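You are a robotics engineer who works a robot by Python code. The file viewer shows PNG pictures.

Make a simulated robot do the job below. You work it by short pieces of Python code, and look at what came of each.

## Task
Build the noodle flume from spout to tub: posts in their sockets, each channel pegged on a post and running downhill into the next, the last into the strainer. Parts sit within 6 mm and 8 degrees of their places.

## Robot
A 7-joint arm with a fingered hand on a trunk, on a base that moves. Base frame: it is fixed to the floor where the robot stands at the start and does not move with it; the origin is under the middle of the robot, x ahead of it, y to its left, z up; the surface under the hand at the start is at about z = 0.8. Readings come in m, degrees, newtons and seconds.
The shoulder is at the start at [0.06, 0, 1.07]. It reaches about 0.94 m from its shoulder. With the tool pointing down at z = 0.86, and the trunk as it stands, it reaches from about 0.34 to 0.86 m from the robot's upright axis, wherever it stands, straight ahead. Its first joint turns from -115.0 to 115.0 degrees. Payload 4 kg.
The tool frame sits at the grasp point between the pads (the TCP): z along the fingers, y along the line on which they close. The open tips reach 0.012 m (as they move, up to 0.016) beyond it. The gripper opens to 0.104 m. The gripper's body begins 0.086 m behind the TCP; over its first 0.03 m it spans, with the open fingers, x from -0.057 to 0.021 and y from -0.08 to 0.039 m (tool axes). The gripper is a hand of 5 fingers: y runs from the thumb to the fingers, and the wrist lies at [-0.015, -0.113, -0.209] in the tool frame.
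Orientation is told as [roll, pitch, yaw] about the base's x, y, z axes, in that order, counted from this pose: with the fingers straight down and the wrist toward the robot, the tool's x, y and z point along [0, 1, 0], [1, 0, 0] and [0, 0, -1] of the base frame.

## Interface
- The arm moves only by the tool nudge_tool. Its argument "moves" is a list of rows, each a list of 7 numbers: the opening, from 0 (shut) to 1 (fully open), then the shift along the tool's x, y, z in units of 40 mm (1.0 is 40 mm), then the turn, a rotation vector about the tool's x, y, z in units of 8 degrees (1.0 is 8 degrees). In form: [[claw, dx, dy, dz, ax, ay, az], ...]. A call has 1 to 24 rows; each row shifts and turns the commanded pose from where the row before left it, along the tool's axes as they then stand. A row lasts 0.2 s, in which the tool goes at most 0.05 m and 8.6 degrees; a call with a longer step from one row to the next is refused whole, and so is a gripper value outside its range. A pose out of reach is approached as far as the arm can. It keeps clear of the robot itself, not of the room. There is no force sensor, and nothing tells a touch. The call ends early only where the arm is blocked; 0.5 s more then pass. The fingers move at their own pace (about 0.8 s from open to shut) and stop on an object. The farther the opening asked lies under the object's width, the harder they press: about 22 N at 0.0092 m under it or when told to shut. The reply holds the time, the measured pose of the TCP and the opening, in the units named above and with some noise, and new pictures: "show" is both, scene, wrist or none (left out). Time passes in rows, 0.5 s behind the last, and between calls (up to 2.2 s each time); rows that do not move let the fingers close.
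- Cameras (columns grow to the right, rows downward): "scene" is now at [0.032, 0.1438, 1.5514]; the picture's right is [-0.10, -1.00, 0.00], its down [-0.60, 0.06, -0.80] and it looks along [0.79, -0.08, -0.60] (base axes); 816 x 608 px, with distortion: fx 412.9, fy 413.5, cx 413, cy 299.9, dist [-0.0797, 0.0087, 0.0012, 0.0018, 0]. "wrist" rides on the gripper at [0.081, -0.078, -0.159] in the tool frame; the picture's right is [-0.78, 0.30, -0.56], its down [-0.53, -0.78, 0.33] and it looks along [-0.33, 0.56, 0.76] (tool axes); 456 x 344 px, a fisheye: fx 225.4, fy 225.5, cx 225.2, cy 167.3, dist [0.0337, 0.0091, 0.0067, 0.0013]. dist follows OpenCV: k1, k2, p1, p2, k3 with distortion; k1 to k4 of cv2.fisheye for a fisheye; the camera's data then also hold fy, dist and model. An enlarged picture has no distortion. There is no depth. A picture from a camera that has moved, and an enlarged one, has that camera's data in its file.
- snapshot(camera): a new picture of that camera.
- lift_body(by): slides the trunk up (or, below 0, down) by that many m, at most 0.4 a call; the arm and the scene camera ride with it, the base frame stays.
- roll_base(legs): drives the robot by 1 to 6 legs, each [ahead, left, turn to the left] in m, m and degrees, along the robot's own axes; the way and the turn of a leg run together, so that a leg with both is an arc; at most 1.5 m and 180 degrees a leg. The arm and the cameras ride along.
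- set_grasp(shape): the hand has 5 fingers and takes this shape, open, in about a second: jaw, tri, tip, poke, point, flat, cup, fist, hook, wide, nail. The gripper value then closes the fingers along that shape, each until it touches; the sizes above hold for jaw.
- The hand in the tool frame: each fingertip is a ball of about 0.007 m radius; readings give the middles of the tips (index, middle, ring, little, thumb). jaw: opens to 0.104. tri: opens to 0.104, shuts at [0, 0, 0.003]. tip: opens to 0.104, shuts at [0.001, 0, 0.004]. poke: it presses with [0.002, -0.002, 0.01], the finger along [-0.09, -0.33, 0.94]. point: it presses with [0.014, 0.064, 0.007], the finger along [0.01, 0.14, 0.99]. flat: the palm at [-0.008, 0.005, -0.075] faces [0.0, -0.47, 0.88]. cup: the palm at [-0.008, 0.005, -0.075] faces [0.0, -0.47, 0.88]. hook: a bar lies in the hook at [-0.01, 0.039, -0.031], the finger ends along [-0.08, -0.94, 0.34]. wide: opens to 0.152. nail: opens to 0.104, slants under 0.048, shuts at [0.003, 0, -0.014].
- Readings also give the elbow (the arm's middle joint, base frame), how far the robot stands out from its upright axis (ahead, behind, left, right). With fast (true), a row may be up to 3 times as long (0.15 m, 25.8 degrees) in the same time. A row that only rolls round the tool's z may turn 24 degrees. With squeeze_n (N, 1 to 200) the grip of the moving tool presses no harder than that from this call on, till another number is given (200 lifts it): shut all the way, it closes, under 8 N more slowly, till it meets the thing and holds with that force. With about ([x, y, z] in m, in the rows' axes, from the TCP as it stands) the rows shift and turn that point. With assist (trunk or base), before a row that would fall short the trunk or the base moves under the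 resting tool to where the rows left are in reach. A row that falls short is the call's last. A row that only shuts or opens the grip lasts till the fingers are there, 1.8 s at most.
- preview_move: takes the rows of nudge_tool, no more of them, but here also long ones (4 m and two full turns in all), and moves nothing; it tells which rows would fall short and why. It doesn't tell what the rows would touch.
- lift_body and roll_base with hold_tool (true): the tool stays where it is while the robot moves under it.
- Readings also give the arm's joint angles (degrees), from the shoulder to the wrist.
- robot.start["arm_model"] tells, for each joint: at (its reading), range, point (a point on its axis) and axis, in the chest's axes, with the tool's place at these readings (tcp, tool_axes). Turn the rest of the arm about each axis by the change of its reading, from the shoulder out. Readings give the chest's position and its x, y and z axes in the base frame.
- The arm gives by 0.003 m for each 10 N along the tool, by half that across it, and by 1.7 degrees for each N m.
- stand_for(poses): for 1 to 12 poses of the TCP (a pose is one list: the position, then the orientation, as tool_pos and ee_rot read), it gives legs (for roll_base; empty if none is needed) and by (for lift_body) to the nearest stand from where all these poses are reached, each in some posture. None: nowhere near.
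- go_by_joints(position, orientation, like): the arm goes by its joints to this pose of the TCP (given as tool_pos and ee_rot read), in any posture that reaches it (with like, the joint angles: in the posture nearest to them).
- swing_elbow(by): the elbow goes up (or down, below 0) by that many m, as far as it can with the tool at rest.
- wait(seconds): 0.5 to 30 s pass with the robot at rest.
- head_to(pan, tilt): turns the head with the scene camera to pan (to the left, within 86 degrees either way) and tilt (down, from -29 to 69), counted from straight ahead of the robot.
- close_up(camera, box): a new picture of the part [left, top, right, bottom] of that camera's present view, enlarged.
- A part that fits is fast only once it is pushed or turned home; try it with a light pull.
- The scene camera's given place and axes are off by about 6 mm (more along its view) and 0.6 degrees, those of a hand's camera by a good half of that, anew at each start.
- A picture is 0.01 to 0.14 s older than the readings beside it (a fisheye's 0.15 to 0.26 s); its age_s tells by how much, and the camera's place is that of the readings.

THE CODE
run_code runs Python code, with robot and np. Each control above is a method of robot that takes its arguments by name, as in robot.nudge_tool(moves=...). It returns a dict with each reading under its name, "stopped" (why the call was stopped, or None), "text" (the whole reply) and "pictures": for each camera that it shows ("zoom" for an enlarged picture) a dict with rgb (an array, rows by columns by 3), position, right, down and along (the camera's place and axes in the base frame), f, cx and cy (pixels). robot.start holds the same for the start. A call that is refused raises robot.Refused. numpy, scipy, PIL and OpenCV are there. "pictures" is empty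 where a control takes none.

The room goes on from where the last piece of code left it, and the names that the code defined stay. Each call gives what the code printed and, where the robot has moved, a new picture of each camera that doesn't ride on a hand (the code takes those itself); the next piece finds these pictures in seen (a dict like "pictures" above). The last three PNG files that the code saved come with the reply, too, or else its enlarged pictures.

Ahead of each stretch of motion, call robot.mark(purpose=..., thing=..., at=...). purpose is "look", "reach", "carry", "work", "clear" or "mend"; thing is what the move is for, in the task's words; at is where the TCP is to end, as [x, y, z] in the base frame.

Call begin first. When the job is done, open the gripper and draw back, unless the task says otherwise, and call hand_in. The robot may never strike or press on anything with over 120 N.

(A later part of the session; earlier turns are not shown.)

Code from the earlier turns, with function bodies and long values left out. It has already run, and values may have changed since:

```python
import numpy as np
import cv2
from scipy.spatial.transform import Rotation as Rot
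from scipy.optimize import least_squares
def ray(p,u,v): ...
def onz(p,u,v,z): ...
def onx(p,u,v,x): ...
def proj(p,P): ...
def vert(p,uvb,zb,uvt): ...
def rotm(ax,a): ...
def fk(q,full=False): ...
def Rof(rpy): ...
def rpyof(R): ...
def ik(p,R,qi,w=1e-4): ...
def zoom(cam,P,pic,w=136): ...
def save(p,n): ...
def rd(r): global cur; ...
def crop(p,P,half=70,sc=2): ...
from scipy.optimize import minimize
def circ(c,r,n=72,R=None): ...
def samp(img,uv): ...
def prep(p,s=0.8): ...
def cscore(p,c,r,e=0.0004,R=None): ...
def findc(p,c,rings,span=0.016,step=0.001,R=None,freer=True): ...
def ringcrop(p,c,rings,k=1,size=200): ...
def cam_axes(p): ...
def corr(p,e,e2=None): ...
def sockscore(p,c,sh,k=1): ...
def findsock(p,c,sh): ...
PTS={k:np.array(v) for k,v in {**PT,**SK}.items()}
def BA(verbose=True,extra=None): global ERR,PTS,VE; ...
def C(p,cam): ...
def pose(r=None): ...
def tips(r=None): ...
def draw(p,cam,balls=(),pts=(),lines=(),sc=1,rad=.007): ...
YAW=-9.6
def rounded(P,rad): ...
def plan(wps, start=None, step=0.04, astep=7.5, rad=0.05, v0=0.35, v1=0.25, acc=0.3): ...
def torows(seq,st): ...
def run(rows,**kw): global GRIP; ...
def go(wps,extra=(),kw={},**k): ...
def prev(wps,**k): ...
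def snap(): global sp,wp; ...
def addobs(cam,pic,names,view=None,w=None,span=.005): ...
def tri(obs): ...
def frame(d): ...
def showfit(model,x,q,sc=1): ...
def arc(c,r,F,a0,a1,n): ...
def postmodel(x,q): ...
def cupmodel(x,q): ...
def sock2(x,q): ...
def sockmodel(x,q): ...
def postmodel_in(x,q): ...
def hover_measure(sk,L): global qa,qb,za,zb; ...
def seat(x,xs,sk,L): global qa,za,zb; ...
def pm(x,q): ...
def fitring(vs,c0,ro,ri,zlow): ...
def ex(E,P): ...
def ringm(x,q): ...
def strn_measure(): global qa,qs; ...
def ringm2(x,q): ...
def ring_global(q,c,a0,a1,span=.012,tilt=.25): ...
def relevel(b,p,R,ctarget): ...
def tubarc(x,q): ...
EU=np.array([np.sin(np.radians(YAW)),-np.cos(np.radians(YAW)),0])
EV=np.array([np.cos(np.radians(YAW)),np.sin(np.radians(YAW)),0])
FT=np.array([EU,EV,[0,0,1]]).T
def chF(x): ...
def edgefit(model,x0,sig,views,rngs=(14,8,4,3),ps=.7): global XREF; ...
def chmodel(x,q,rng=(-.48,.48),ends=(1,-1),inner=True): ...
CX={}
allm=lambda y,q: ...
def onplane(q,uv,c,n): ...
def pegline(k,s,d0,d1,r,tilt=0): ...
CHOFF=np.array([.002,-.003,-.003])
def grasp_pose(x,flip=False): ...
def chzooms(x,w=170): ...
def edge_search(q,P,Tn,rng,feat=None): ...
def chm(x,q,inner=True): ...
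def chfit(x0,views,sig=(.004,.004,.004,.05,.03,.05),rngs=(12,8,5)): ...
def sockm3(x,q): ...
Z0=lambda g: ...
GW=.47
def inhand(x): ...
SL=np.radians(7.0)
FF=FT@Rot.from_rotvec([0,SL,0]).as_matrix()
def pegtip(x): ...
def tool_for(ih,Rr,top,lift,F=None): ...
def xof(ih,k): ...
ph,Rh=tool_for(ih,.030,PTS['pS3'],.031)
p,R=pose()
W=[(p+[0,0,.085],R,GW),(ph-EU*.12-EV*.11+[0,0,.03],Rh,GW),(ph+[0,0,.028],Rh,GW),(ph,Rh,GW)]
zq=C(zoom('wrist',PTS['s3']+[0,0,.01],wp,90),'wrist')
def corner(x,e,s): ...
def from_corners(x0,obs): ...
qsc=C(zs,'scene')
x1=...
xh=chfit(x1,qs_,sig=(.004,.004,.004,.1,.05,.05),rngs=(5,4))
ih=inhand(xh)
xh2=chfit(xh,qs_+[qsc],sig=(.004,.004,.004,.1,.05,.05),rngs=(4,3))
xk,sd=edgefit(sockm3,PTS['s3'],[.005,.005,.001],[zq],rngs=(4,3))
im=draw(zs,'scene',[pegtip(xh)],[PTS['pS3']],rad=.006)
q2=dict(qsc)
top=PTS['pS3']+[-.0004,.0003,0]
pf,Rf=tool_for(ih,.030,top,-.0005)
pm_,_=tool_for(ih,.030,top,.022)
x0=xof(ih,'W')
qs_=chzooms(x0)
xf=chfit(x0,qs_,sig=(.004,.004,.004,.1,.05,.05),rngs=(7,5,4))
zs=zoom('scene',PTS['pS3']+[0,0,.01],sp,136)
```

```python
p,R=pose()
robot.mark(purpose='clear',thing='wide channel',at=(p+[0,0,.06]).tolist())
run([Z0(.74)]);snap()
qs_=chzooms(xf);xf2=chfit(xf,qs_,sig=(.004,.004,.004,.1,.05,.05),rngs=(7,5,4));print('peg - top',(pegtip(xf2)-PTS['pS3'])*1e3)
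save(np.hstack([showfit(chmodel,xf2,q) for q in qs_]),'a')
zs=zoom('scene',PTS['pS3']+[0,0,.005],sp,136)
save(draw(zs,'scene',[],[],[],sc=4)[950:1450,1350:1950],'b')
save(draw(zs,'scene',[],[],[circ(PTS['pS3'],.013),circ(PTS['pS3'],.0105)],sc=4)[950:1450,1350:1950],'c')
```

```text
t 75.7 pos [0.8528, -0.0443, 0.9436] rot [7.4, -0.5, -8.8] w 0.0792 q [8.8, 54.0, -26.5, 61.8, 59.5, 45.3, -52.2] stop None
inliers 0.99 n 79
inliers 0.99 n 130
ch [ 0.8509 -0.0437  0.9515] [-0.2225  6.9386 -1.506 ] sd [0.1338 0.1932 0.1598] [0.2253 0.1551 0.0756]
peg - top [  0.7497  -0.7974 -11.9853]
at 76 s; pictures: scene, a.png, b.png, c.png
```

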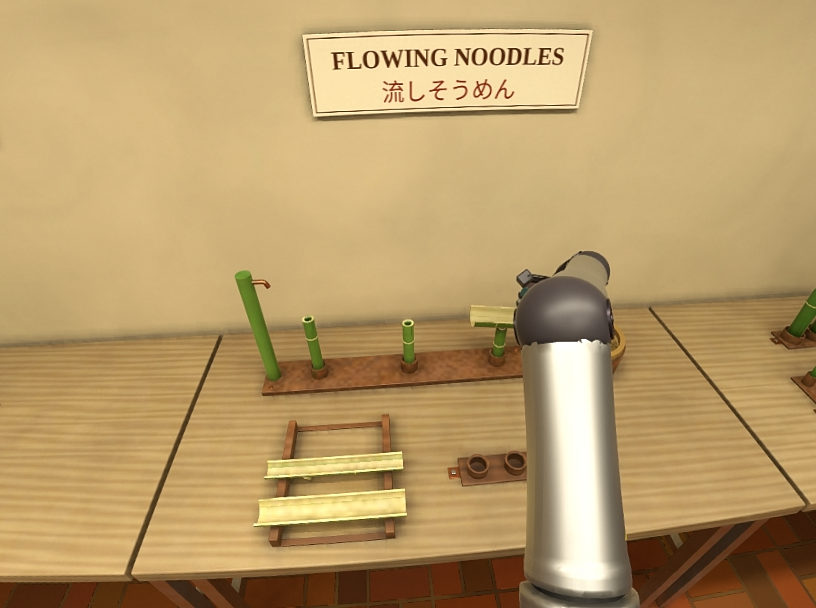

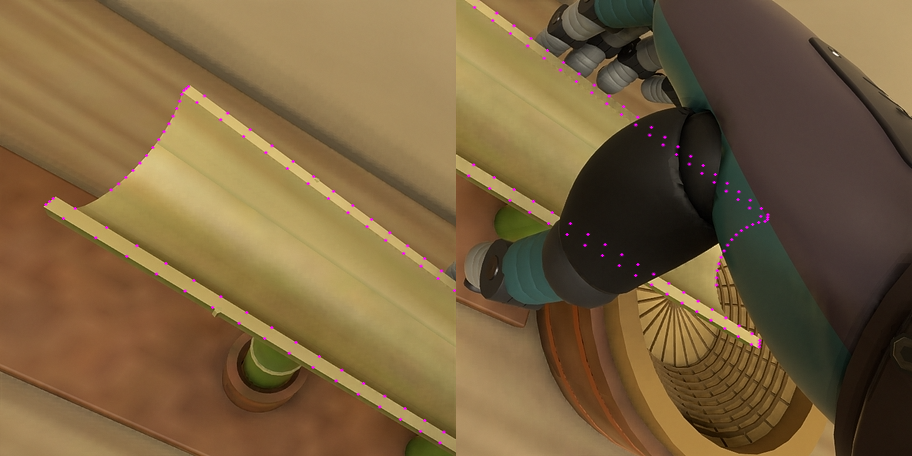

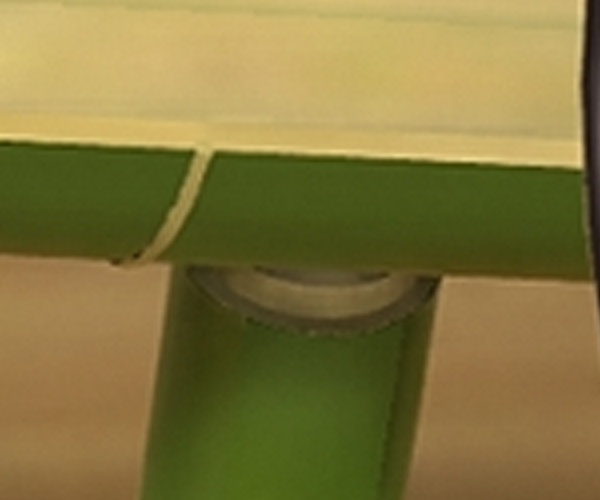

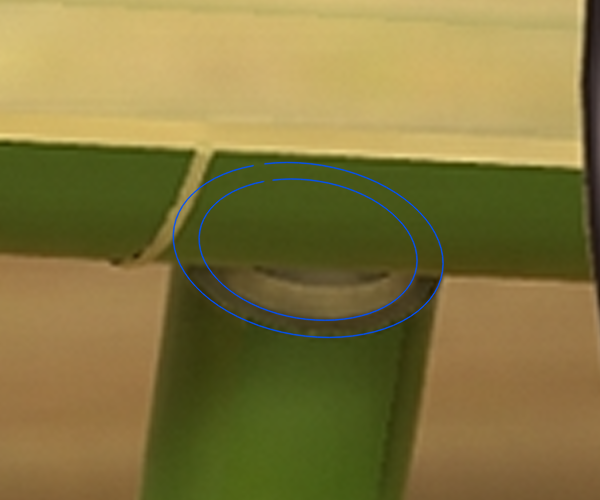

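```python
XP={'W':xf2}
CX['M'][:3]+=[-.0007,-.001,.002];CX['N'][:3]=[.6592,.4338,.843]
p,R=pose();tg,Rg=grasp_pose(CX['M'],flip=True);print(tg,rpyof(Rg))
ihM=(CHOFF,np.array([[-1,0,0],[0,1,0],[0,0,-1.]]).T)
ph,Rh=tool_for(ihM,.024,PTS['pM2'],.031)
for sg in(1,-1):
    mid=Rof([0,0,YAW+90*sg])
    seq=[(p+[0,0,.07],R,.7),((p+tg)/2*[1,1,0]+[-.03,0,1.02],mid,.6),(tg+[0,0,.1],Rg,.6),(tg,Rg,.6),(tg+[0,0,.13],Rg,.4),(np.array([.64,.36,1.02]),mid,.4),(np.array([.72,.2,1.04]),Rh,.4),(ph,Rh,.4)]
    r=robot.preview_move(moves=torows(seq,(p,R)));print(sg,r['text'],[k for k in r if k not in('text',)])
```

```text
[0.5722 0.4506 0.8455] [  0.       0.     170.2854]
1 every row is in reach
fingertips at the last pose, as now bent (base frame): [[0.936, 0.17, 0.998], [0.934, 0.153, 0.996], [0.931, 0.137, 0.998], [0.93, 0.12, 1.01], [0.844, 0.179, 0.998]] ['stopped', 'every row is in reach', 'fingertips at the last pose, as now bent (base frame)', 'pictures']
-1 would fall short: row 3, 5 (row 3: joint 6, 7 at its end (1 is at the shoulder); short by 0.009 m and 3.0 degrees; another posture of the arm reaches the last pose; with assist the robot looks for a place from which the rows are in reach)
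fingertips at the last pose, as now bent (base frame): [[0.936, 0.17, 0.998], [0.934, 0.153, 0.996], [0.931, 0.137, 0.998], [0.93, 0.12, 1.01], [0.844, 0.179, 0.998]] ['stopped', 'would fall short', 'fingertips at the last pose, as now bent (base frame)', 'pictures']
at 76 s; pictures: scene
```

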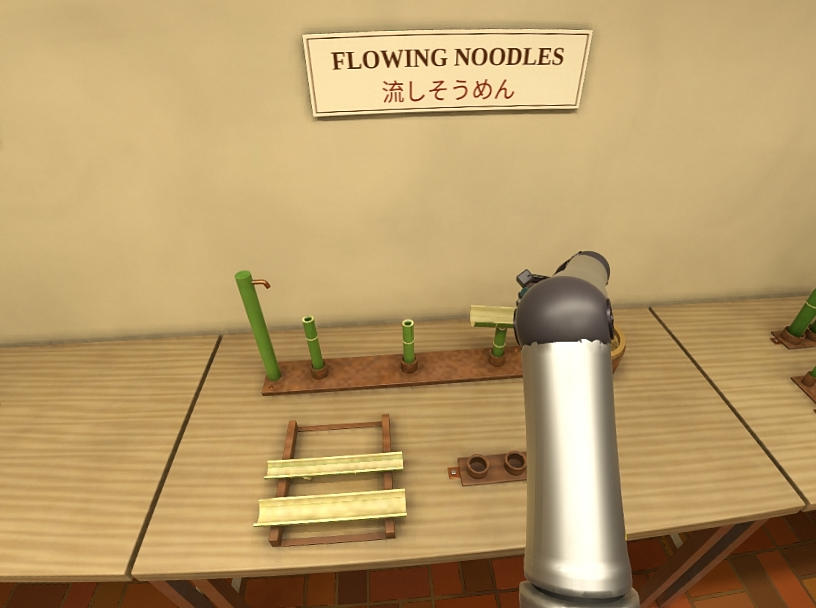

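```python
p,R=pose()
p1=p-R[:,2]*.05;p2=p1+[-.07,.03,.035];R2=Rof([0,0,15])
W1_=[(p1,R,.74),(p2,R2,.7)]
seq1,st=plan(W1_,rad=.03,astep=8.2,v1=.6)
W2=[(np.array([.63,.23,1.02]),Rof([0,0,YAW+100]),.64),(tg+[0,0,.11],Rof([0,0,158]),.62),(tg+[0,0,.03],Rg,.62)]
seq2,_=plan(W2,start=(p2,R2,.7),rad=[.1,.06],astep=8.3,v0=.6,step=.042)
print(len(seq1),len(seq2))
def simulate(seq,q=None):
    q=np.array(cur['joint angles']) if q is None else q;pc,Rc=np.array(cur['chest position']),np.array(cur['chest axes']).T
    for i,(a,b,g) in enumerate(seq):
        q,e=ik(Rc.T@(a-pc),Rc.T@b,q,w=2e-4)
        if i%3==0 or i==len(seq)-1:
            pts=fk(q,True)[2];print(i,round(e,3),np.round(q),'elbow',pc+Rc@pts[3],'wrist',pc+Rc@pts[5])
    return q
simulate(seq1+seq2)
rows=torows(seq1+seq2,st);print(robot.preview_move(moves=torows((seq1+seq2)[1::2],st))['text'])
```

```text
6 21
0 0.0 [  9.  53. -27.  61.  59.  47. -51.] elbow [0.4901 0.1542 1.2786] wrist [ 0.7322 -0.0697  1.1613]
3 0.0 [ 10.  45. -26.  66.  55.  54. -63.] elbow [0.4556 0.1612 1.3189] wrist [ 0.6993 -0.0694  1.2192]
6 0.0 [ 11.  38. -23.  73.  53.  59. -79.] elbow [0.4255 0.1682 1.346 ] wrist [ 0.67   -0.0571  1.2369]
9 0.0 [ 10.  31. -18.  83.  50.  67. -97.] elbow [0.396  0.182  1.3685] wrist [ 0.6524 -0.0148  1.2343]
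12 0.0 [   6.   26.  -13.   90.   45.   74. -112.] elbow [0.3723 0.1994 1.3839] wrist [0.647  0.0451 1.2315]
15 0.0 [   0.   24.   -7.   95.   39.   78. -123.] elbow [0.3615 0.2173 1.3906] wrist [0.6545 0.1273 1.2217]
18 0.0 [  -7.   26.   -1.   95.   32.   81. -131.] elbow [0.3744 0.2352 1.3854] wrist [0.6734 0.223  1.2039]
21 0.0 [ -16.   31.    6.   92.   25.   83. -138.] elbow [0.4008 0.263  1.3703] wrist [0.6861 0.3363 1.1813]
24 0.0 [ -25.   41.   10.   88.   17.   81. -146.] elbow [0.444  0.3022 1.3336] wrist [0.6859 0.4342 1.118 ]
26 0.0 [ -26.   45.   10.   87.   14.   79. -150.] elbow [0.4607 0.3121 1.3158] wrist [0.6867 0.4463 1.0847]
every row is in reach
fingertips at the last pose, as now bent (base frame): [[0.525, 0.453, 0.879], [0.528, 0.469, 0.879], [0.531, 0.485, 0.883], [0.532, 0.5, 0.896], [0.617, 0.44, 0.88]]
at 76 s; pictures: scene
```

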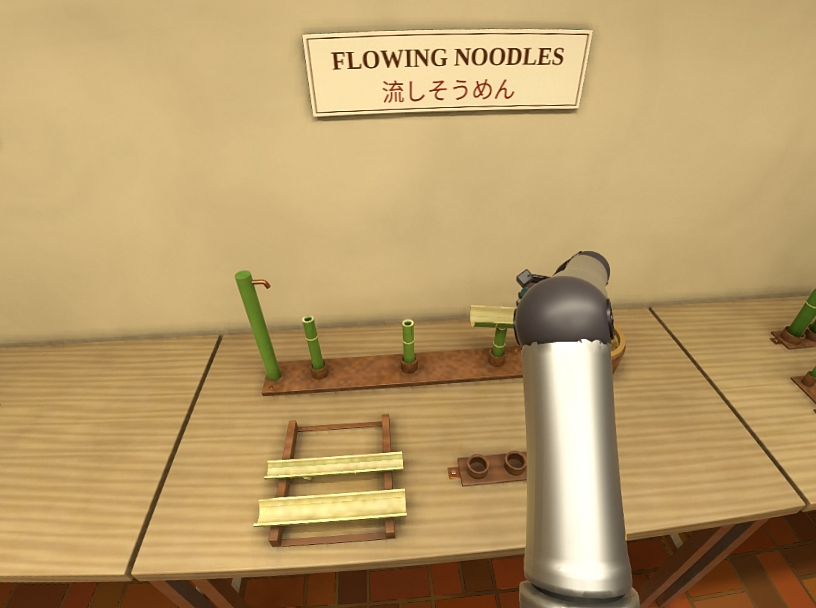

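```python
robot.mark(purpose='clear',thing='wide channel',at=p2.tolist())
run(torows(seq1,st))
robot.mark(purpose='reach',thing='medium channel',at=tg.tolist())
go(W2,rad=[.1,.06],astep=8.3,v0=.6,step=.042,extra=[Z0(.62)]);snap()
def chzooms(x,w=170):
    F=chF(x);sg=1 if (pose()[1].T@F)[0,0]<0 else -1
    return [C(zoom('wrist',x[:3]+F[:,0]*s*sg,wp,w),'wrist') for s in(-.08,.06)]
qs_=chzooms(CX['M']);xM=chfit(CX['M'],qs_);print((xM-CX['M'])[:3]*1e3)
save(np.hstack([showfit(chmodel,xM,q) for q in qs_]+[cv2.resize(wp['rgb'],(604,456))]),'a')
zs=zoom('scene',XP['W'][:3],sp,170);save(showfit(chmodel,XP['W'],C(zs,'scene')),'b')
```

```text
t 77.5 pos [0.7809, -0.0201, 1.0262] rot [-0.3, 0.0, 15.3] w 0.0751 q [10.5, 39.3, -24.2, 71.2, 53.4, 57.2, -75.2] stop None
t 82.7 pos [0.5725, 0.4495, 0.8794] rot [-0.2, 0.1, 170.3] w 0.0661 q [-25.8, 44.8, 9.6, 86.7, 14.1, 80.1, -151.1] stop None
rows 22 err mm [ 0.3195 -1.0775  3.9   ] deg [ 0.1803 -0.1323  0.0148]
inliers 0.76 n 79
inliers 0.79 n 116
ch [0.5792 0.4471 0.8435] [ 7.6455 -0.1392 -0.0494] sd [0.2733 0.4761 0.5664] [0.5626 0.4512 0.1958]
[ 4.3606 -0.9788 -5.0405]
at 83 s; pictures: scene, a.png, b.png
```

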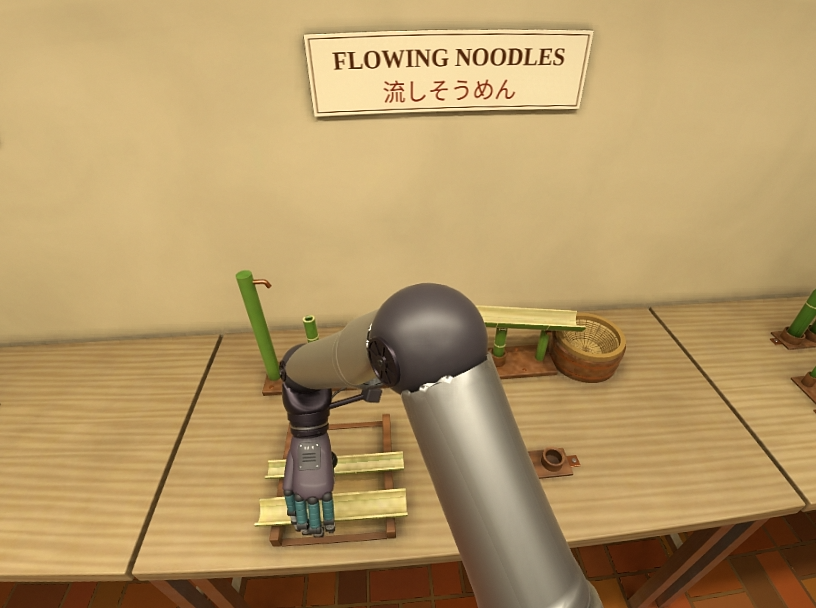

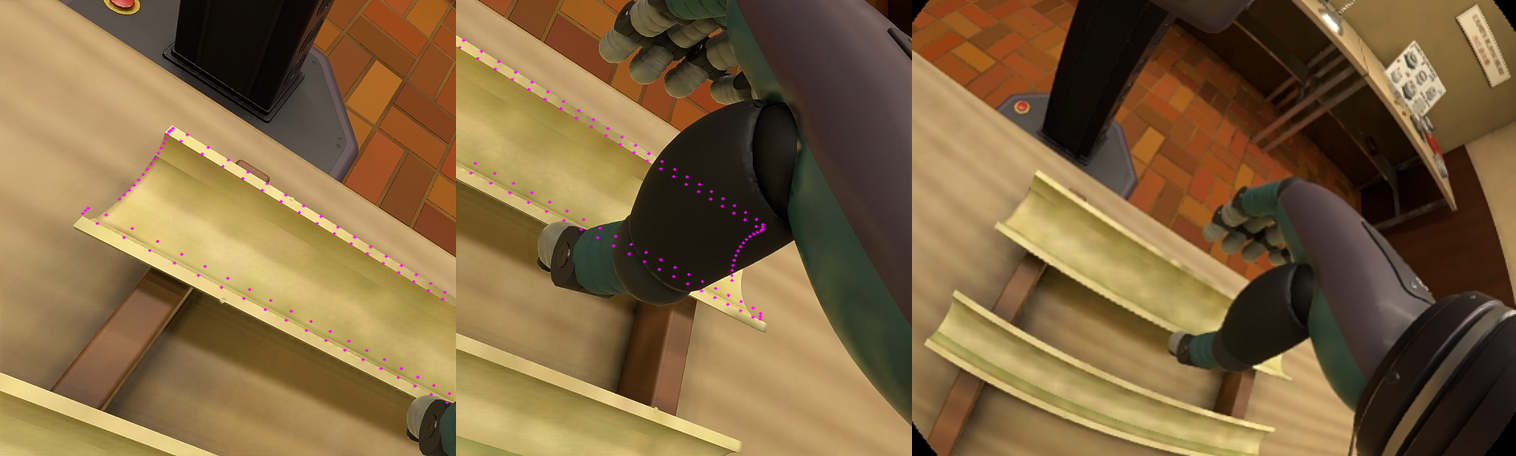

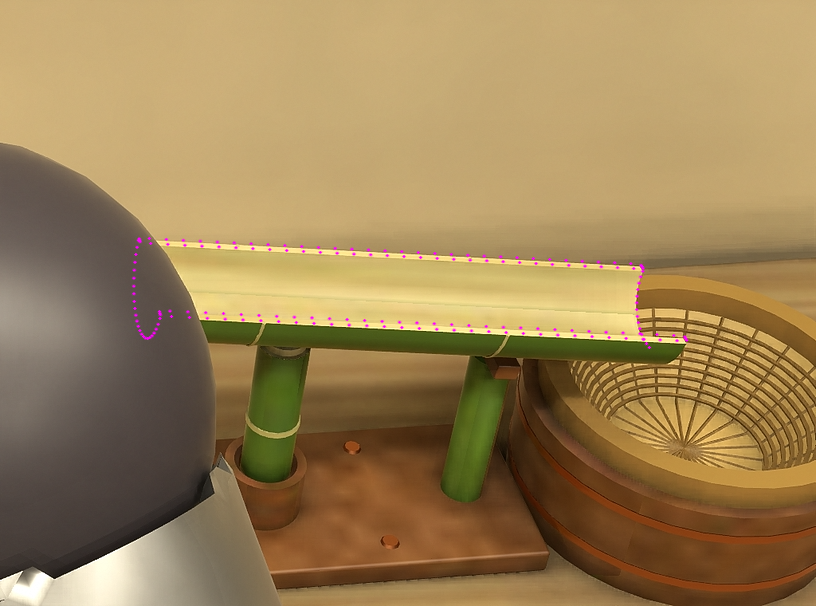

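```python
def from_corners(x0,obs,sig=[.01]*3+[.3]*3):
    def res(y):
        x=np.r_[y,x0[6:]];return np.concatenate([proj(q,corner(x,e,s))[0]-uv for q,e,s,uv in obs]+[(y-x0[:6])/np.array(sig)])
    s=least_squares(res,x0[:6],x_scale=[.001]*3+[.01]*3);print('corner res',np.round(s.fun[:-6],1));return np.r_[s.x,x0[6:]]
x1=from_corners(CX['M'],[(qs_[0],1,-1,(171,126)),(qs_[0],1,1,(74,226)),(qs_[1],-1,1,(310,331))],sig=[.01]*3+[.01,.01,.05])
xM=chfit(x1,qs_,rngs=(5,4));print((xM-CX['M'])[:3]*1e3);inhand(xM)
save(np.hstack([showfit(chmodel,xM,q) for q in qs_]),'a')
zs=zoom('scene',xM[:3],sp,170);qsc=C(zs,'scene');q2=dict(qsc);q2['rgb']=draw(zs,'scene',tips());save(showfit(chmodel,xM,q2),'b')
```

```text
corner res [ 0.5 -0.1 -0.4  0.1 -0.1 -0.1]
inliers 0.94 n 80
inliers 0.94 n 136
ch [0.5837 0.4476 0.8495] [ 0.0148 -0.1122  0.0296] sd [0.1726 0.2384 0.4102] [0.5289 0.2435 0.0828]
[ 8.8937 -0.469   1.0194]
in hand [  0.0606 -11.2964  29.9004] [-0.0854 -0.3121  0.1295]
at 83 s; pictures: a.png, b.png
```

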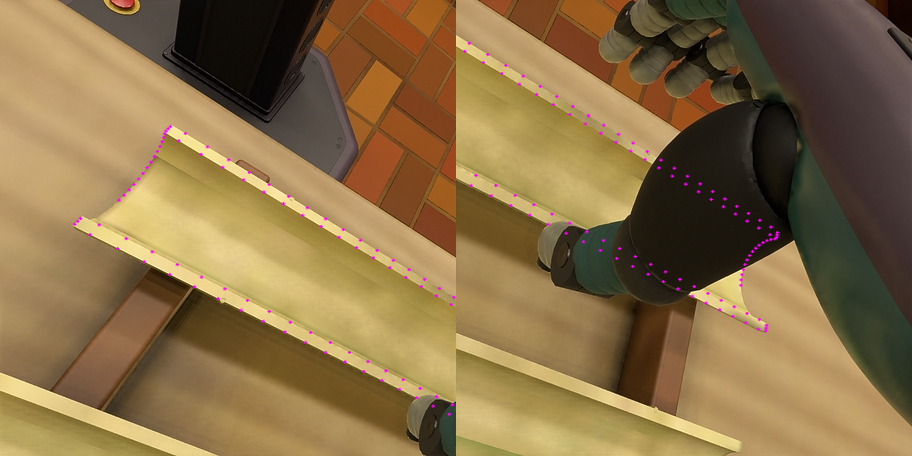

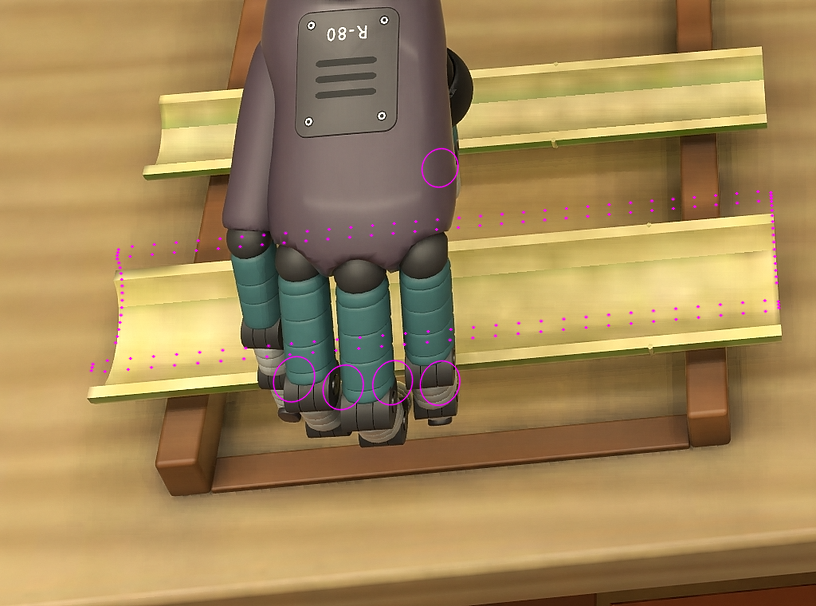

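```python
CHOFF=np.array([.001,-.0028,-.0035])
tg,Rg=grasp_pose(xM,flip=True);GM=.355;p,R=pose();print(tg-p)
robot.mark(purpose='reach',thing='medium channel',at=tg.tolist())
go([(tg+[0,0,.018],Rg,.62),(tg,Rg,.62)],step=.015,rad=.008,v0=.6,v1=.4,extra=[Z0(GM)]);snap();print(cur['fingertips'])
qs_=chzooms(xM);xg=chfit(xM,qs_,sig=(.004,.004,.004,.05,.03,.1));ih=inhand(xg)
zc=zoom('wrist',pose()[0],wp,130)
save(np.hstack([showfit(chmodel,xg,q) for q in qs_]+[draw(zc,'wrist',tips())]),'a')
```

```text
[ 0.0086 -0.0004 -0.0334]
t 85.3 pos [0.5824, 0.4494, 0.8433] rot [0.2, -0.2, 170.3] w 0.0384 q [-25.8, 50.1, 9.5, 84.3, 13.1, 77.8, -151.4] stop None
rows 5 err mm [ 1.3011  0.3174 -2.7194] deg [-0.1637  0.2307 -0.1293]
[[0.0057, 0.0252, 0.004], [-0.0111, 0.0248, 0.0038], [-0.0286, 0.025, -0.0002], [-0.0426, 0.0292, -0.0116], [-0.0002, -0.0284, 0.0037]]
inliers 0.88 n 69
inliers 0.98 n 96
ch [0.5875 0.4465 0.8511] [ 8.8351 -0.0327 -3.2407] sd [0.4112 0.5241 0.5399] [0.503  0.3922 0.1847]
in hand [ 1.99   -5.5138 -7.8132] [ 9.0295  0.1801 -3.1568]
at 85 s; pictures: scene, a.png
```

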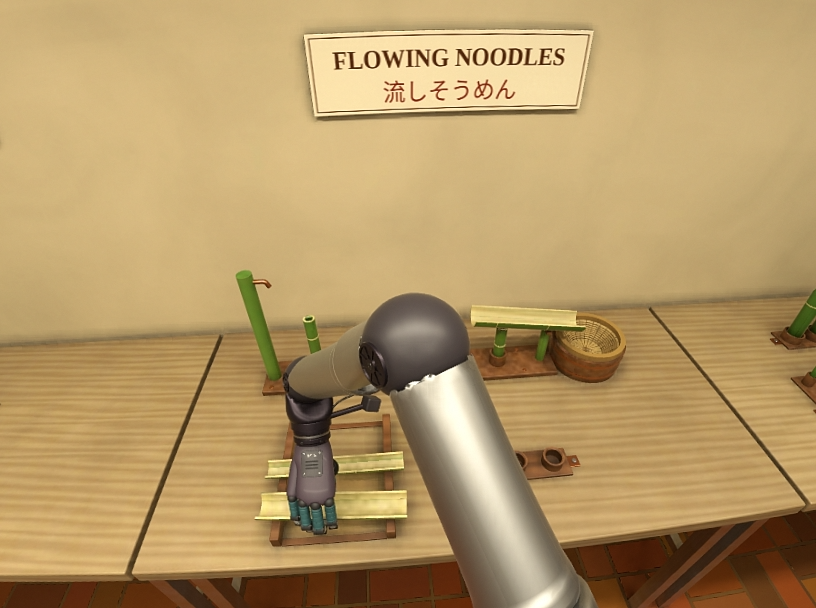

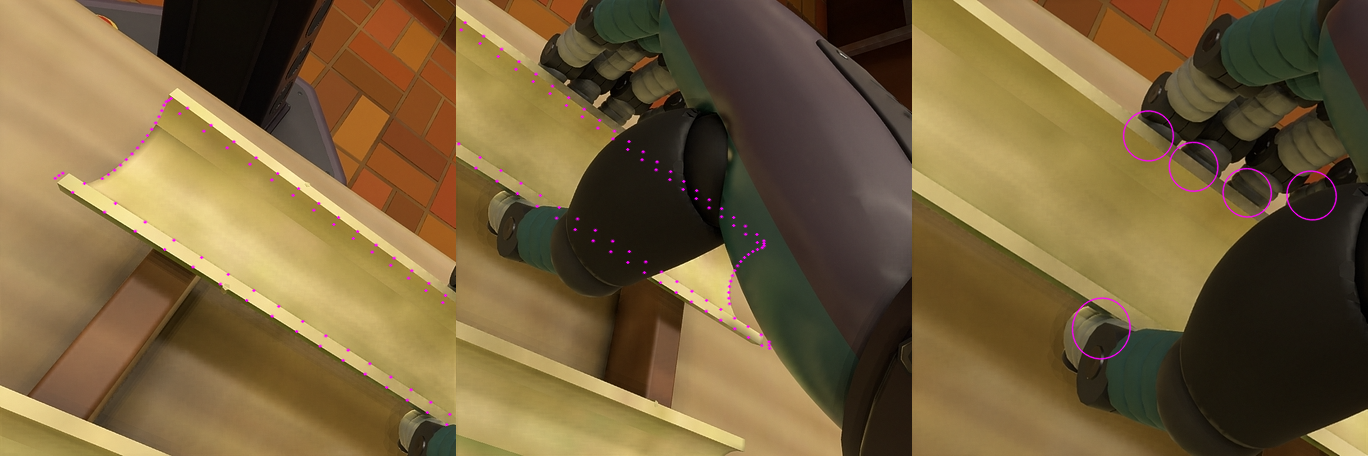

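```python
x1=from_corners(xM,[(qs_[0],1,-1,(176,89)),(qs_[0],1,1,(58,183)),(qs_[1],-1,1,(306,345))],sig=[.01]*3+[.3,.02,.1]);print(x1[:3],np.degrees(x1[3:6]))
xg=chfit(x1,qs_,sig=(.004,.004,.004,.1,.03,.1),rngs=(4,3));ih=inhand(xg)
save(np.hstack([showfit(chmodel,xg,q) for q in qs_]),'a')
zs=zoom('scene',xM[:3],sp,170);qsc=C(zs,'scene');xx=xg.copy();xx[0]-=.009;save(showfit(chmodel,xx,qsc),'b')
```

```text
corner res [ 0.6  0.1 -0.5 -0.  -0.  -0.1]
[0.5857 0.4466 0.8504] [ 0.6858  0.577  -3.2996]
inliers 0.95 n 73
inliers 0.97 n 122
ch [0.5861 0.4467 0.851 ] [ 0.3879  0.2686 -3.2697] sd [0.2135 0.2657 0.2805] [0.3695 0.2337 0.094 ]
in hand [ 2.0694 -4.0522 -7.7548] [ 0.5821  0.4745 -3.1702]
at 85 s; pictures: a.png, b.png
```

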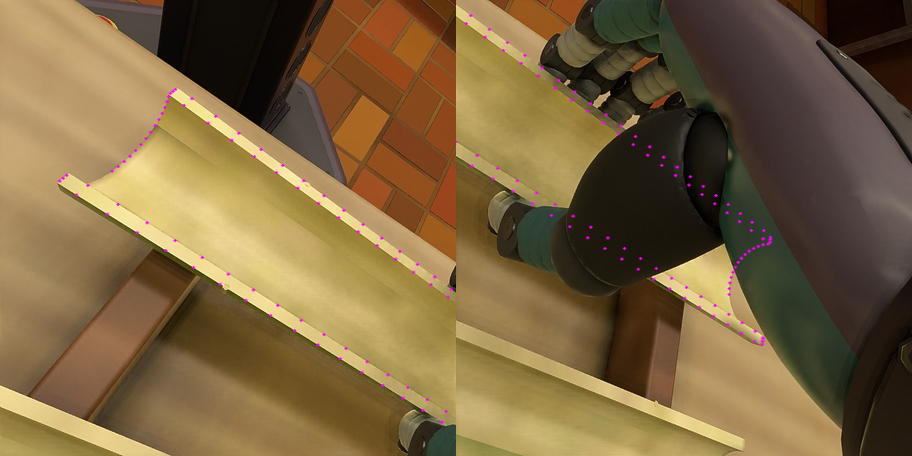

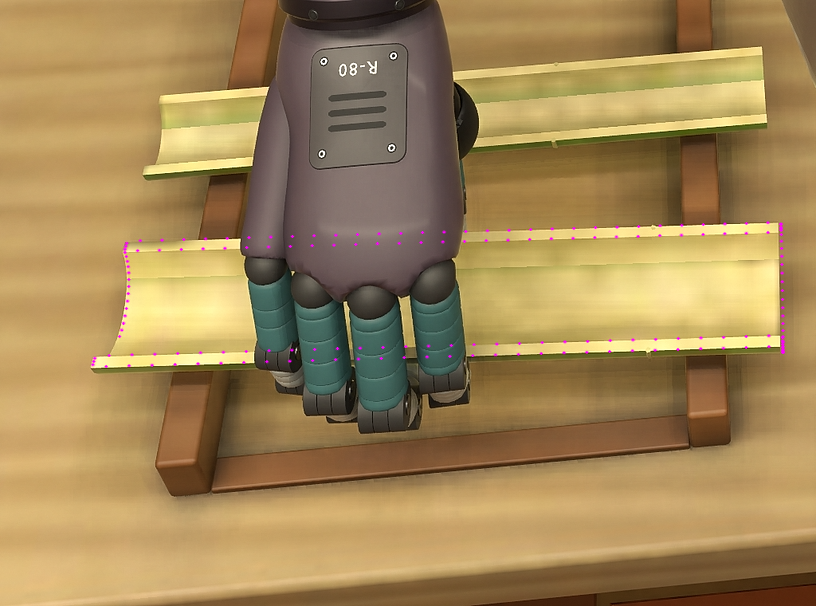

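```python
ih=(ih[0],ih[1]@np.diag([-1,-1,1.]))
def tool_for(ih,Rr,top,lift,F=None):
    F=FF if F is None else F
    c=top+[0,0,-.0125+lift]-F@[-.0525,0,-Rr-.0187];R=F@ih[1].T;return c-R@ih[0],R
ph,Rh=tool_for(ih,.024,PTS['pM2'],.029);print(ph,rpyof(Rh))
p,R=pose()
robot.mark(purpose='carry',thing='medium channel',at=(ph-[0,0,.029]).tolist())
pa=np.array([.69,.27,1.03]);Ra=Rof([0,0,25])
Wa=[(p+[0,0,.075],R,GM),(np.array([.61,.38,.99]),Rof([0,0,105]),GM),(pa,Ra,GM)]
Wb=[(ph-EV*.09-EU*.02+[0,0,.03],Rh,GM),(ph+[0,0,.028],Rh,GM),(ph,Rh,GM)]
sa,st=plan(Wa,rad=[.03,.06],astep=8.2,step=.036,v1=.6);sb,_=plan(Wb,start=(pa,Ra,GM),rad=[.05,.022],step=.034,v0=.6);print(len(sa),len(sb))
simulate(sa+sb);print(robot.preview_move(moves=torows((sa+sb)[1::2],st))['text'])
```

```text
[0.8918 0.1709 0.9972] [ 7.4484 -0.9764 -6.5281]
22 10
0 0.0 [ -26.   49.   10.   84.   13.   79. -151.] elbow [0.4731 0.3174 1.2999] wrist [0.6977 0.4457 1.0642]
3 0.0 [ -23.   41.    9.   85.   17.   85. -146.] elbow [0.4418 0.2987 1.3349] wrist [0.7002 0.4228 1.1341]
6 0.0 [ -18.   34.    6.   90.   27.   80. -136.] elbow [0.4153 0.2736 1.3589] wrist [0.6927 0.3548 1.1616]
9 0.0 [ -14.   28.    2.   96.   36.   74. -125.] elbow [0.3828 0.2567 1.3796] wrist [0.6714 0.2947 1.1853]
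12 0.0 [ -12.   22.   -2.  101.   43.   66. -113.] elbow [0.3512 0.2479 1.3945] wrist [0.645  0.2475 1.2043]
15 0.0 [-11.  17.  -7. 105.  47.  56. -99.] elbow [0.3249 0.2453 1.4039] wrist [0.62   0.2174 1.218 ]
18 0.0 [-13.  14. -11. 108.  47.  44. -81.] elbow [0.3036 0.2472 1.4098] wrist [0.6008 0.2059 1.2296]
21 0.0 [-17.  12. -15. 108.  40.  34. -59.] elbow [0.2924 0.2523 1.4122] wrist [0.5935 0.2084 1.2392]
24 0.0 [-18.  20. -21.  99.  40.  31. -43.] elbow [0.34   0.2616 1.3982] wrist [0.6407 0.19   1.2341]
27 0.0 [-18.  32. -26.  84.  40.  33. -27.] elbow [0.406  0.2726 1.3651] wrist [0.7112 0.167  1.2302]
30 0.0 [-13.  43. -25.  69.  42.  37. -27.] elbow [0.4612 0.2585 1.3235] wrist [0.7708 0.1425 1.2088]
31 0.0 [-13.  44. -24.  70.  43.  36. -27.] elbow [0.4632 0.2576 1.3216] wrist [0.7708 0.1425 1.2008]
every row is in reach
fingertips at the last pose, as now bent (base frame): [[0.917, 0.176, 0.996], [0.915, 0.159, 0.993], [0.913, 0.142, 0.995], [0.916, 0.126, 1.005], [0.864, 0.176, 0.995]]
at 85 s; pictures: scene
```

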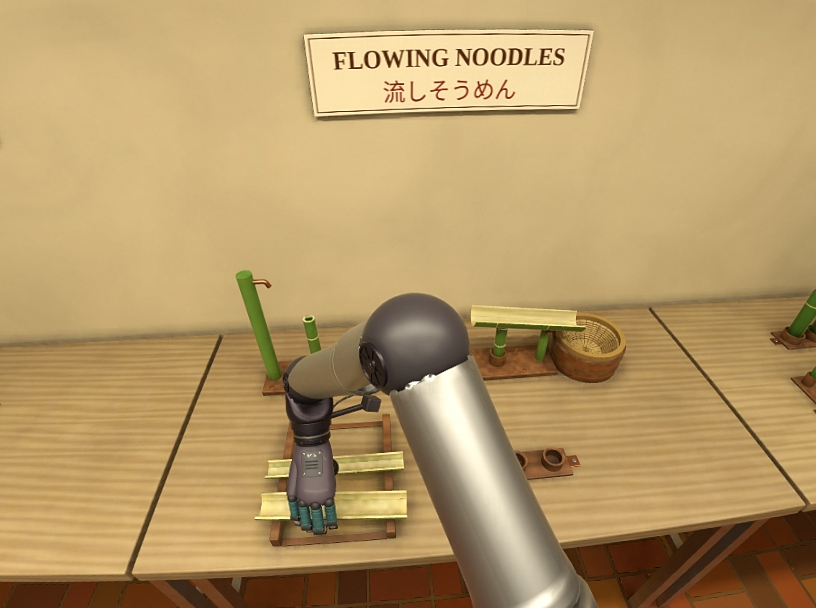

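```python
run(torows(sa,st));snap();print(cur['fingertips'])
def chglobal(x0,views,sp_=(.005,.005,.005,.15,.06,.07),n=1500):
    # coarse search on the bright rim strips
    rng=np.random.default_rng(0);ims=[prep(q,1.5) for q in views]
    def sc(y):
        x=np.r_[y,x0[6:]];F=chF(x);s=np.linspace(-.49,.49,24)[:,None]*x[6];t=0
        for q,im in zip(views,ims):
            for sg in(1,-1):
                b=x[:3]+s*F[:,0];u=[proj(q,b+F[:,1]*sg*(x[7]+o)) for o in(-.002,.002,-.0065)]
                ok=(u[0]>2).all(1)&(u[0]<im.shape[1]-3).all(1)&((b-q['position'])@q['along']>.02)
                v=[samp(im,a)[:,1] for a in u];t+=(np.clip(v[0]-v[1],-10,40)+np.clip(v[0]-v[2],-10,15))[ok].sum()
                e=x[:3]+F[:,1]*sg*(x[7]-.002);sgn=1 if (pose()[1].T@F)[0,0]>0 else -1
                uu=proj(q,np.array([e+F[:,0]*sgn*(x[6]/2+o) for o in(-.002,.002)]))
                if (uu>2).all() and (uu<im.shape[1]-3).all(): vv=samp(im,uu)[:,1];t+=4*np.clip(vv[0]-vv[1],-10,40)
        return -t
    Y=[x0[:6]+rng.uniform(-1,1,6)*sp_ for i in range(n)]+[x0[:6]];S=[sc(y) for y in Y];out=[]
    for i in np.argsort(S)[:8]:
        s=minimize(sc,Y[i],method='Nelder-Mead',options=dict(initial_simplex=Y[i]+np.vstack([np.zeros(6),np.diag([.0015]*3+[.04,.015,.015])]),xatol=2e-4,fatol=.5,maxfev=300));out.append((s.fun,s.x))
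    out.sort(key=lambda t:t[0]);return np.r_[out[0][1],x0[6:]]
def held(k,name='a'):
    global qs_
    x0=xof(ih,k);qs_=chzooms(x0);x1=chglobal(x0,qs_);x=chfit(x1,qs_,sig=(.004,.004,.004,.1,.05,.05),rngs=(5,4))
    save(np.hstack([showfit(chmodel,x,q) for q in qs_]),name);return x
xh=held('M');ih2=inhand(xh)
```

```text
t 90.4 pos [0.6884, 0.2704, 1.0306] rot [0.0, -0.4, 25.3] w 0.0362 q [-15.4, 11.5, -12.9, 108.6, 40.1, 33.1, -59.5] stop None
[[0.0043, 0.0252, 0.0048], [-0.0111, 0.0248, 0.0038], [-0.0286, 0.025, -0.0002], [-0.0426, 0.0292, -0.0116], [-0.0002, -0.0283, 0.0033]]
inliers 0.88 n 74
inliers 0.96 n 118
ch [0.6838 0.2718 1.0379] [ 1.4582 -4.5318 32.8874] sd [0.1865 0.4072 0.6445] [0.5432 0.2094 0.0976]
in hand [ 3.2271 -3.4994 -7.3618] [-0.3681 -4.7026 -1.9765]
at 90 s; pictures: scene, a.png
```

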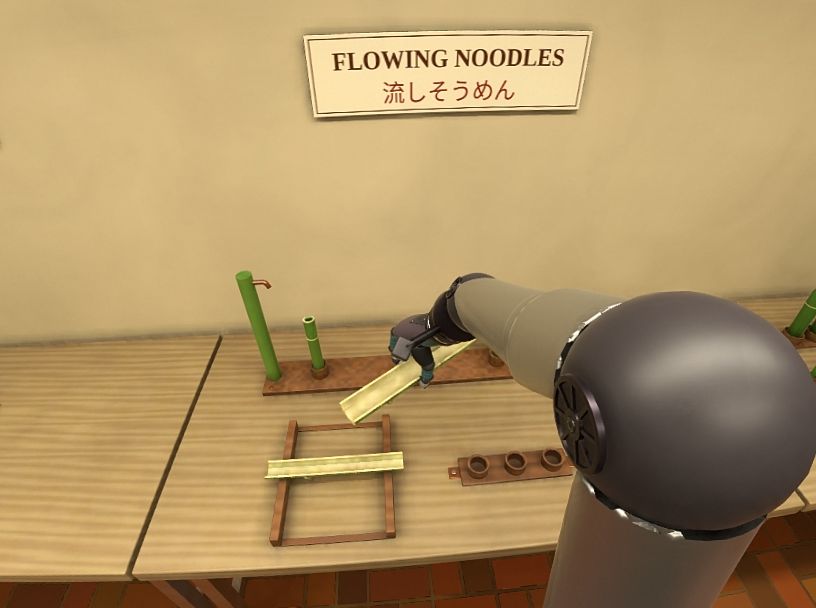

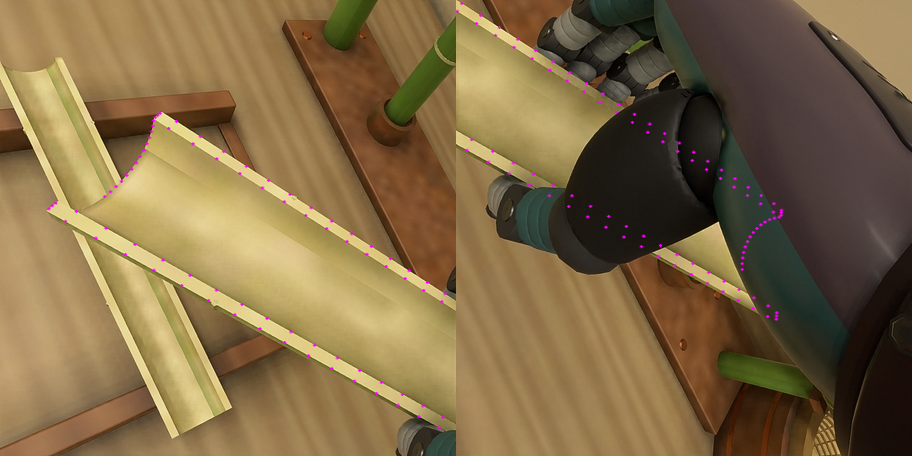

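```python
ih=ih2
ph,Rh=tool_for(ih,.024,PTS['pM2'],.029);print(ph,rpyof(Rh))
Wb=[(ph-EV*.09-EU*.02+[0,0,.03],Rh,GM),(ph+[0,0,.028],Rh,GM),(ph,Rh,GM)]
prev(Wb,rad=[.05,.022],step=.034,v0=.6)
go(Wb,rad=[.05,.022],step=.034,v0=.6,extra=[Z0(GM)]);snap()
xh=held('M');ih=inhand(xh)
zq=C(zoom('wrist',PTS['s2']+[0,0,.01],wp,80),'wrist')
xk,sd=edgefit(sockm3,PTS['s2'],[.005,.005,.001],[zq],rngs=(6,4,3));print('socket',(xk-PTS['s2'])*1e3,'peg - top',(pegtip(xh)-PTS['pM2'])*1e3)
save(showfit(sockm3,xk,zq),'c')
zs=zoom('scene',PTS['pM2']+EU*.06,sp,200);q2=C(zs,'scene');q2['rgb']=draw(zs,'scene',[pegtip(xh)],[PTS['pM2']],rad=.006);save(showfit(chmodel,xh,q2),'b')
```

```text
[0.8911 0.1703 0.9973] [11.6918 -0.684  -7.71  ]
10 every row is in reach
fingertips at the last pose, as now bent (base frame): [[0.917, 0.173, 0.994], [0.915, 0.157, 0.991], [0.913, 0.14, 0.992], [0.914, 0.123, 1.001], [0.863, 0.175, 0.994]]
t 93.1 pos [0.8909, 0.1693, 0.9964] rot [11.6, -0.5, -8.0] w 0.0377 q [-10.8, 43.6, -23.1, 70.5, 46.5, 37.3, -28.3] stop None
rows 11 err mm [-0.1919 -1.0096 -0.9116] deg [-0.0657  0.1948 -0.2909]
inliers 0.98 n 70
inliers 0.99 n 114
ch [0.887  0.1735 1.005 ] [-0.5206  1.7225  0.3063] sd [0.309  0.428  0.5913] [0.4773 0.2685 0.1082]
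in hand [ 5.2791 -4.3601 -7.7458] [-0.8609 -9.8752 -1.3969]
inliers 0.98 n 102
socket [2.6191 0.7249 0.563 ] peg - top [-1.9928 -2.3428 11.2621]
at 93 s; pictures: scene, a.png, c.png, b.png
```

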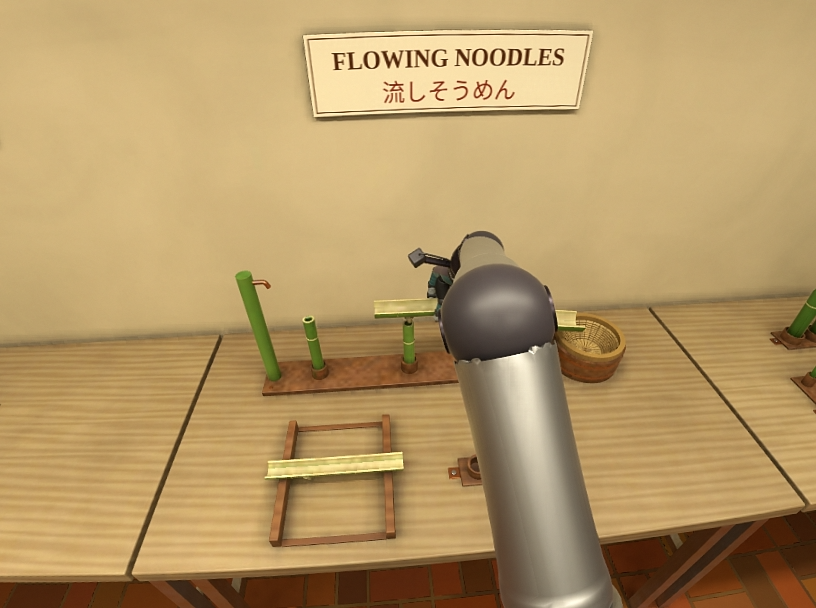

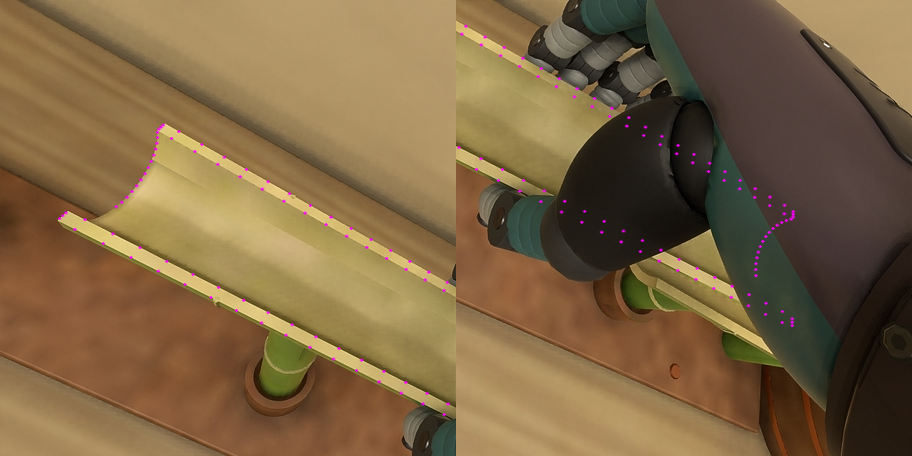

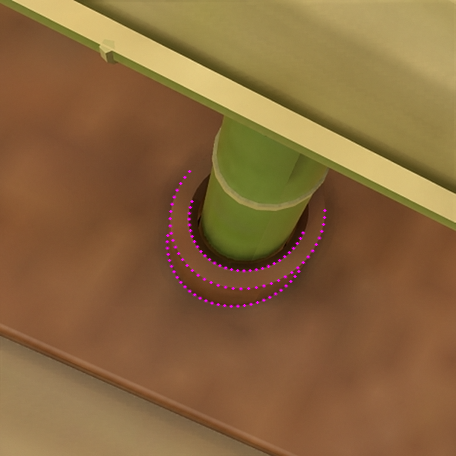

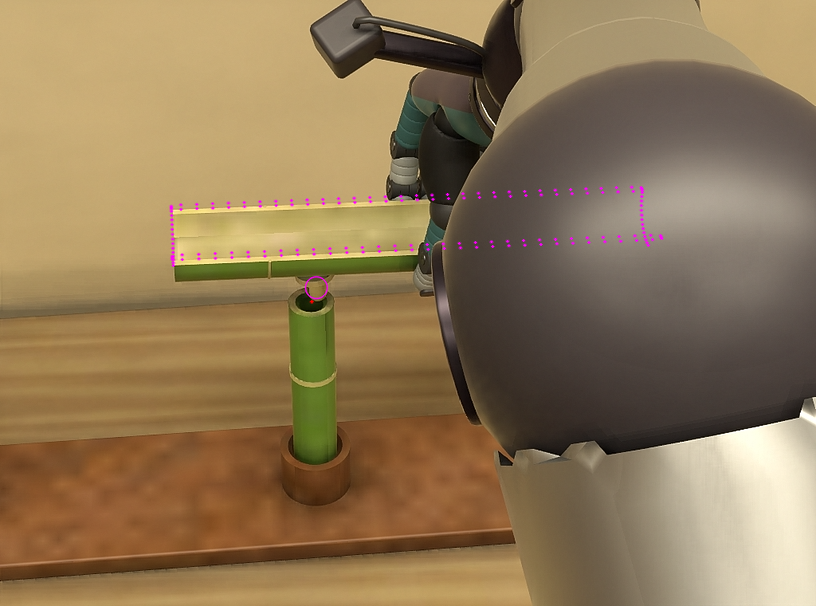

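```python
top=PTS['pM2']+[.0018,.0008,0]
F2=FT@Rot.from_rotvec([0,np.radians(7.3),0]).as_matrix()
pf,Rf=tool_for(ih,.024,top,-.0005,F2);pm_,_=tool_for(ih,.024,top,.021,F2);print(pf-pose()[0],rpyof(Rf))
go([(pm_,Rf,GM),(pf,Rf,GM)],step=.008,astep=3,rad=.003,v0=.7,v1=.5,extra=[Z0(GM)]);snap()
xf=held('M');ih=inhand(xf);print('peg - top',(pegtip(xf)-PTS['pM2'])*1e3)
zs=zoom('scene',PTS['pM2']+[0,0,.005],sp,136);save(draw(zs,'scene',[],[],[],sc=2)[300:900,400:1300],'b')
```

```text
[ 0.0027  0.0004 -0.0299] [17.1642 -1.136  -8.4187]
t 95.1 pos [0.8936, 0.1702, 0.9683] rot [17.2, -1.0, -8.5] w 0.0362 q [-5.6, 45.7, -16.8, 71.8, 52.9, 34.7, -34.1] stop None
rows 7 err mm [-0.0081  0.5328  1.8388] deg [ 0.0554  0.1292 -0.0807]
inliers 0.97 n 69
inliers 0.98 n 113
ch [0.8886 0.1718 0.9768] [ 0.7293  6.2017 -0.7222] sd [0.3235 0.4758 0.5552] [0.4849 0.2823 0.1252]
in hand [ 3.3244 -5.0191 -7.9098] [  0.0727 -11.02    -1.8874]
peg - top [  1.951   -1.3604 -12.6698]
at 95 s; pictures: scene, a.png, b.png
```

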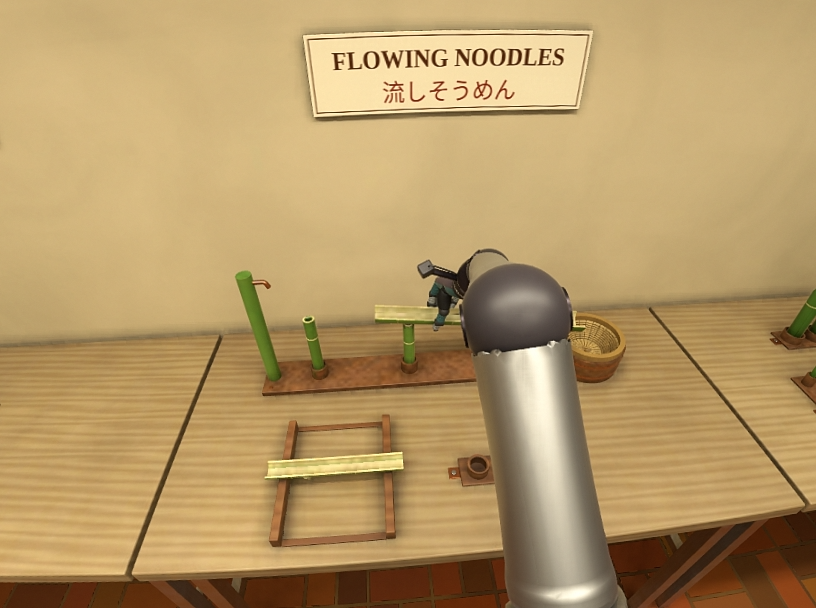

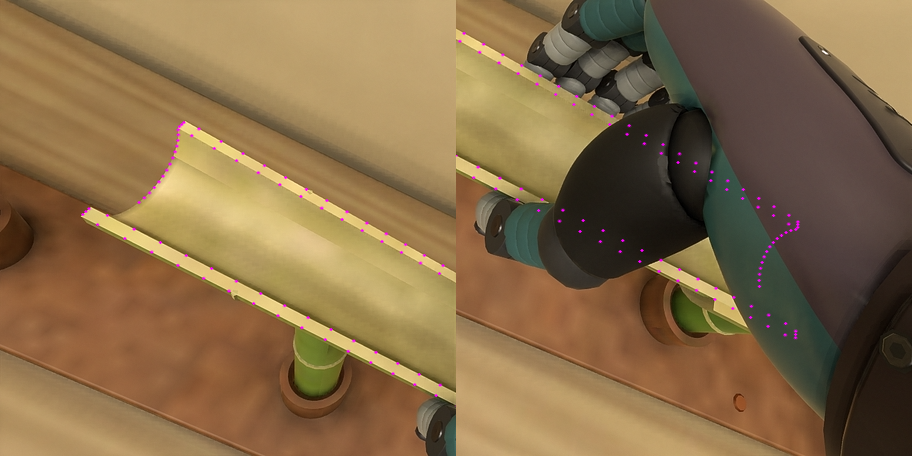

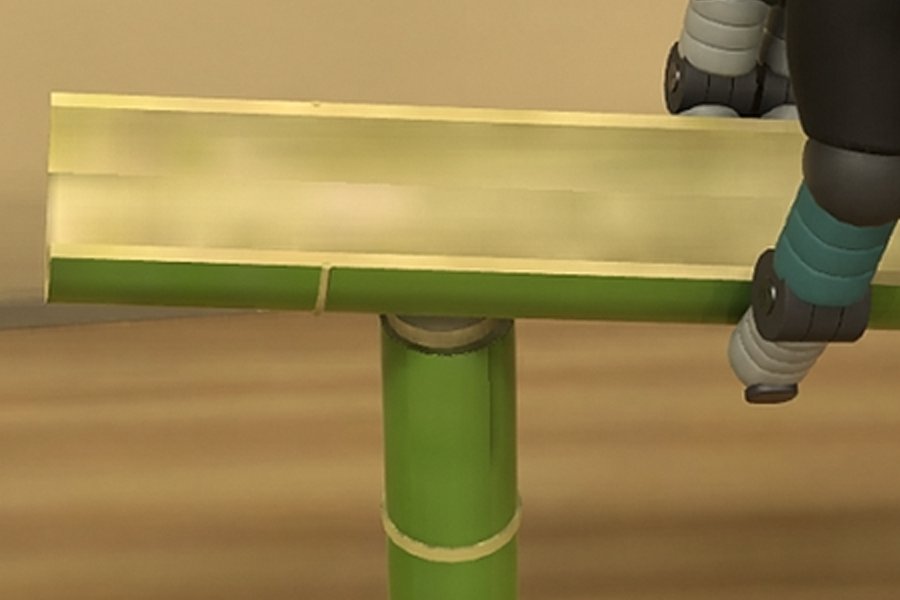

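```python
p,R=pose()
robot.mark(purpose='clear',thing='medium channel',at=(p-R[:,2]*.05).tolist())
run([Z0(.62)]);snap()
qs_=chzooms(xf);xf2=chfit(chglobal(xf,qs_),qs_,sig=(.004,.004,.004,.1,.05,.05),rngs=(5,4));print('peg - top',(pegtip(xf2)-PTS['pM2'])*1e3);XP['M']=xf2
save(np.hstack([showfit(chmodel,xf2,q) for q in qs_]),'a')
zs=zoom('scene',PTS['pM2']+[0,0,.005],sp,136);save(draw(zs,'scene',[],[],[],sc=2)[300:900,400:1300],'b')
```

```text
t 96.4 pos [0.8946, 0.1709, 0.9684] rot [17.0, -1.1, -8.4] w 0.0631 q [-5.7, 45.8, -16.8, 71.9, 52.9, 34.6, -34.1] stop None
inliers 0.97 n 72
inliers 0.99 n 112
ch [0.8895 0.173  0.9768] [-0.2133  7.0092  0.0681] sd [0.3296 0.4605 0.5591] [0.4703 0.2532 0.1263]
peg - top [  1.4927   0.5706 -11.8343]
at 96 s; pictures: scene, a.png, b.png
```

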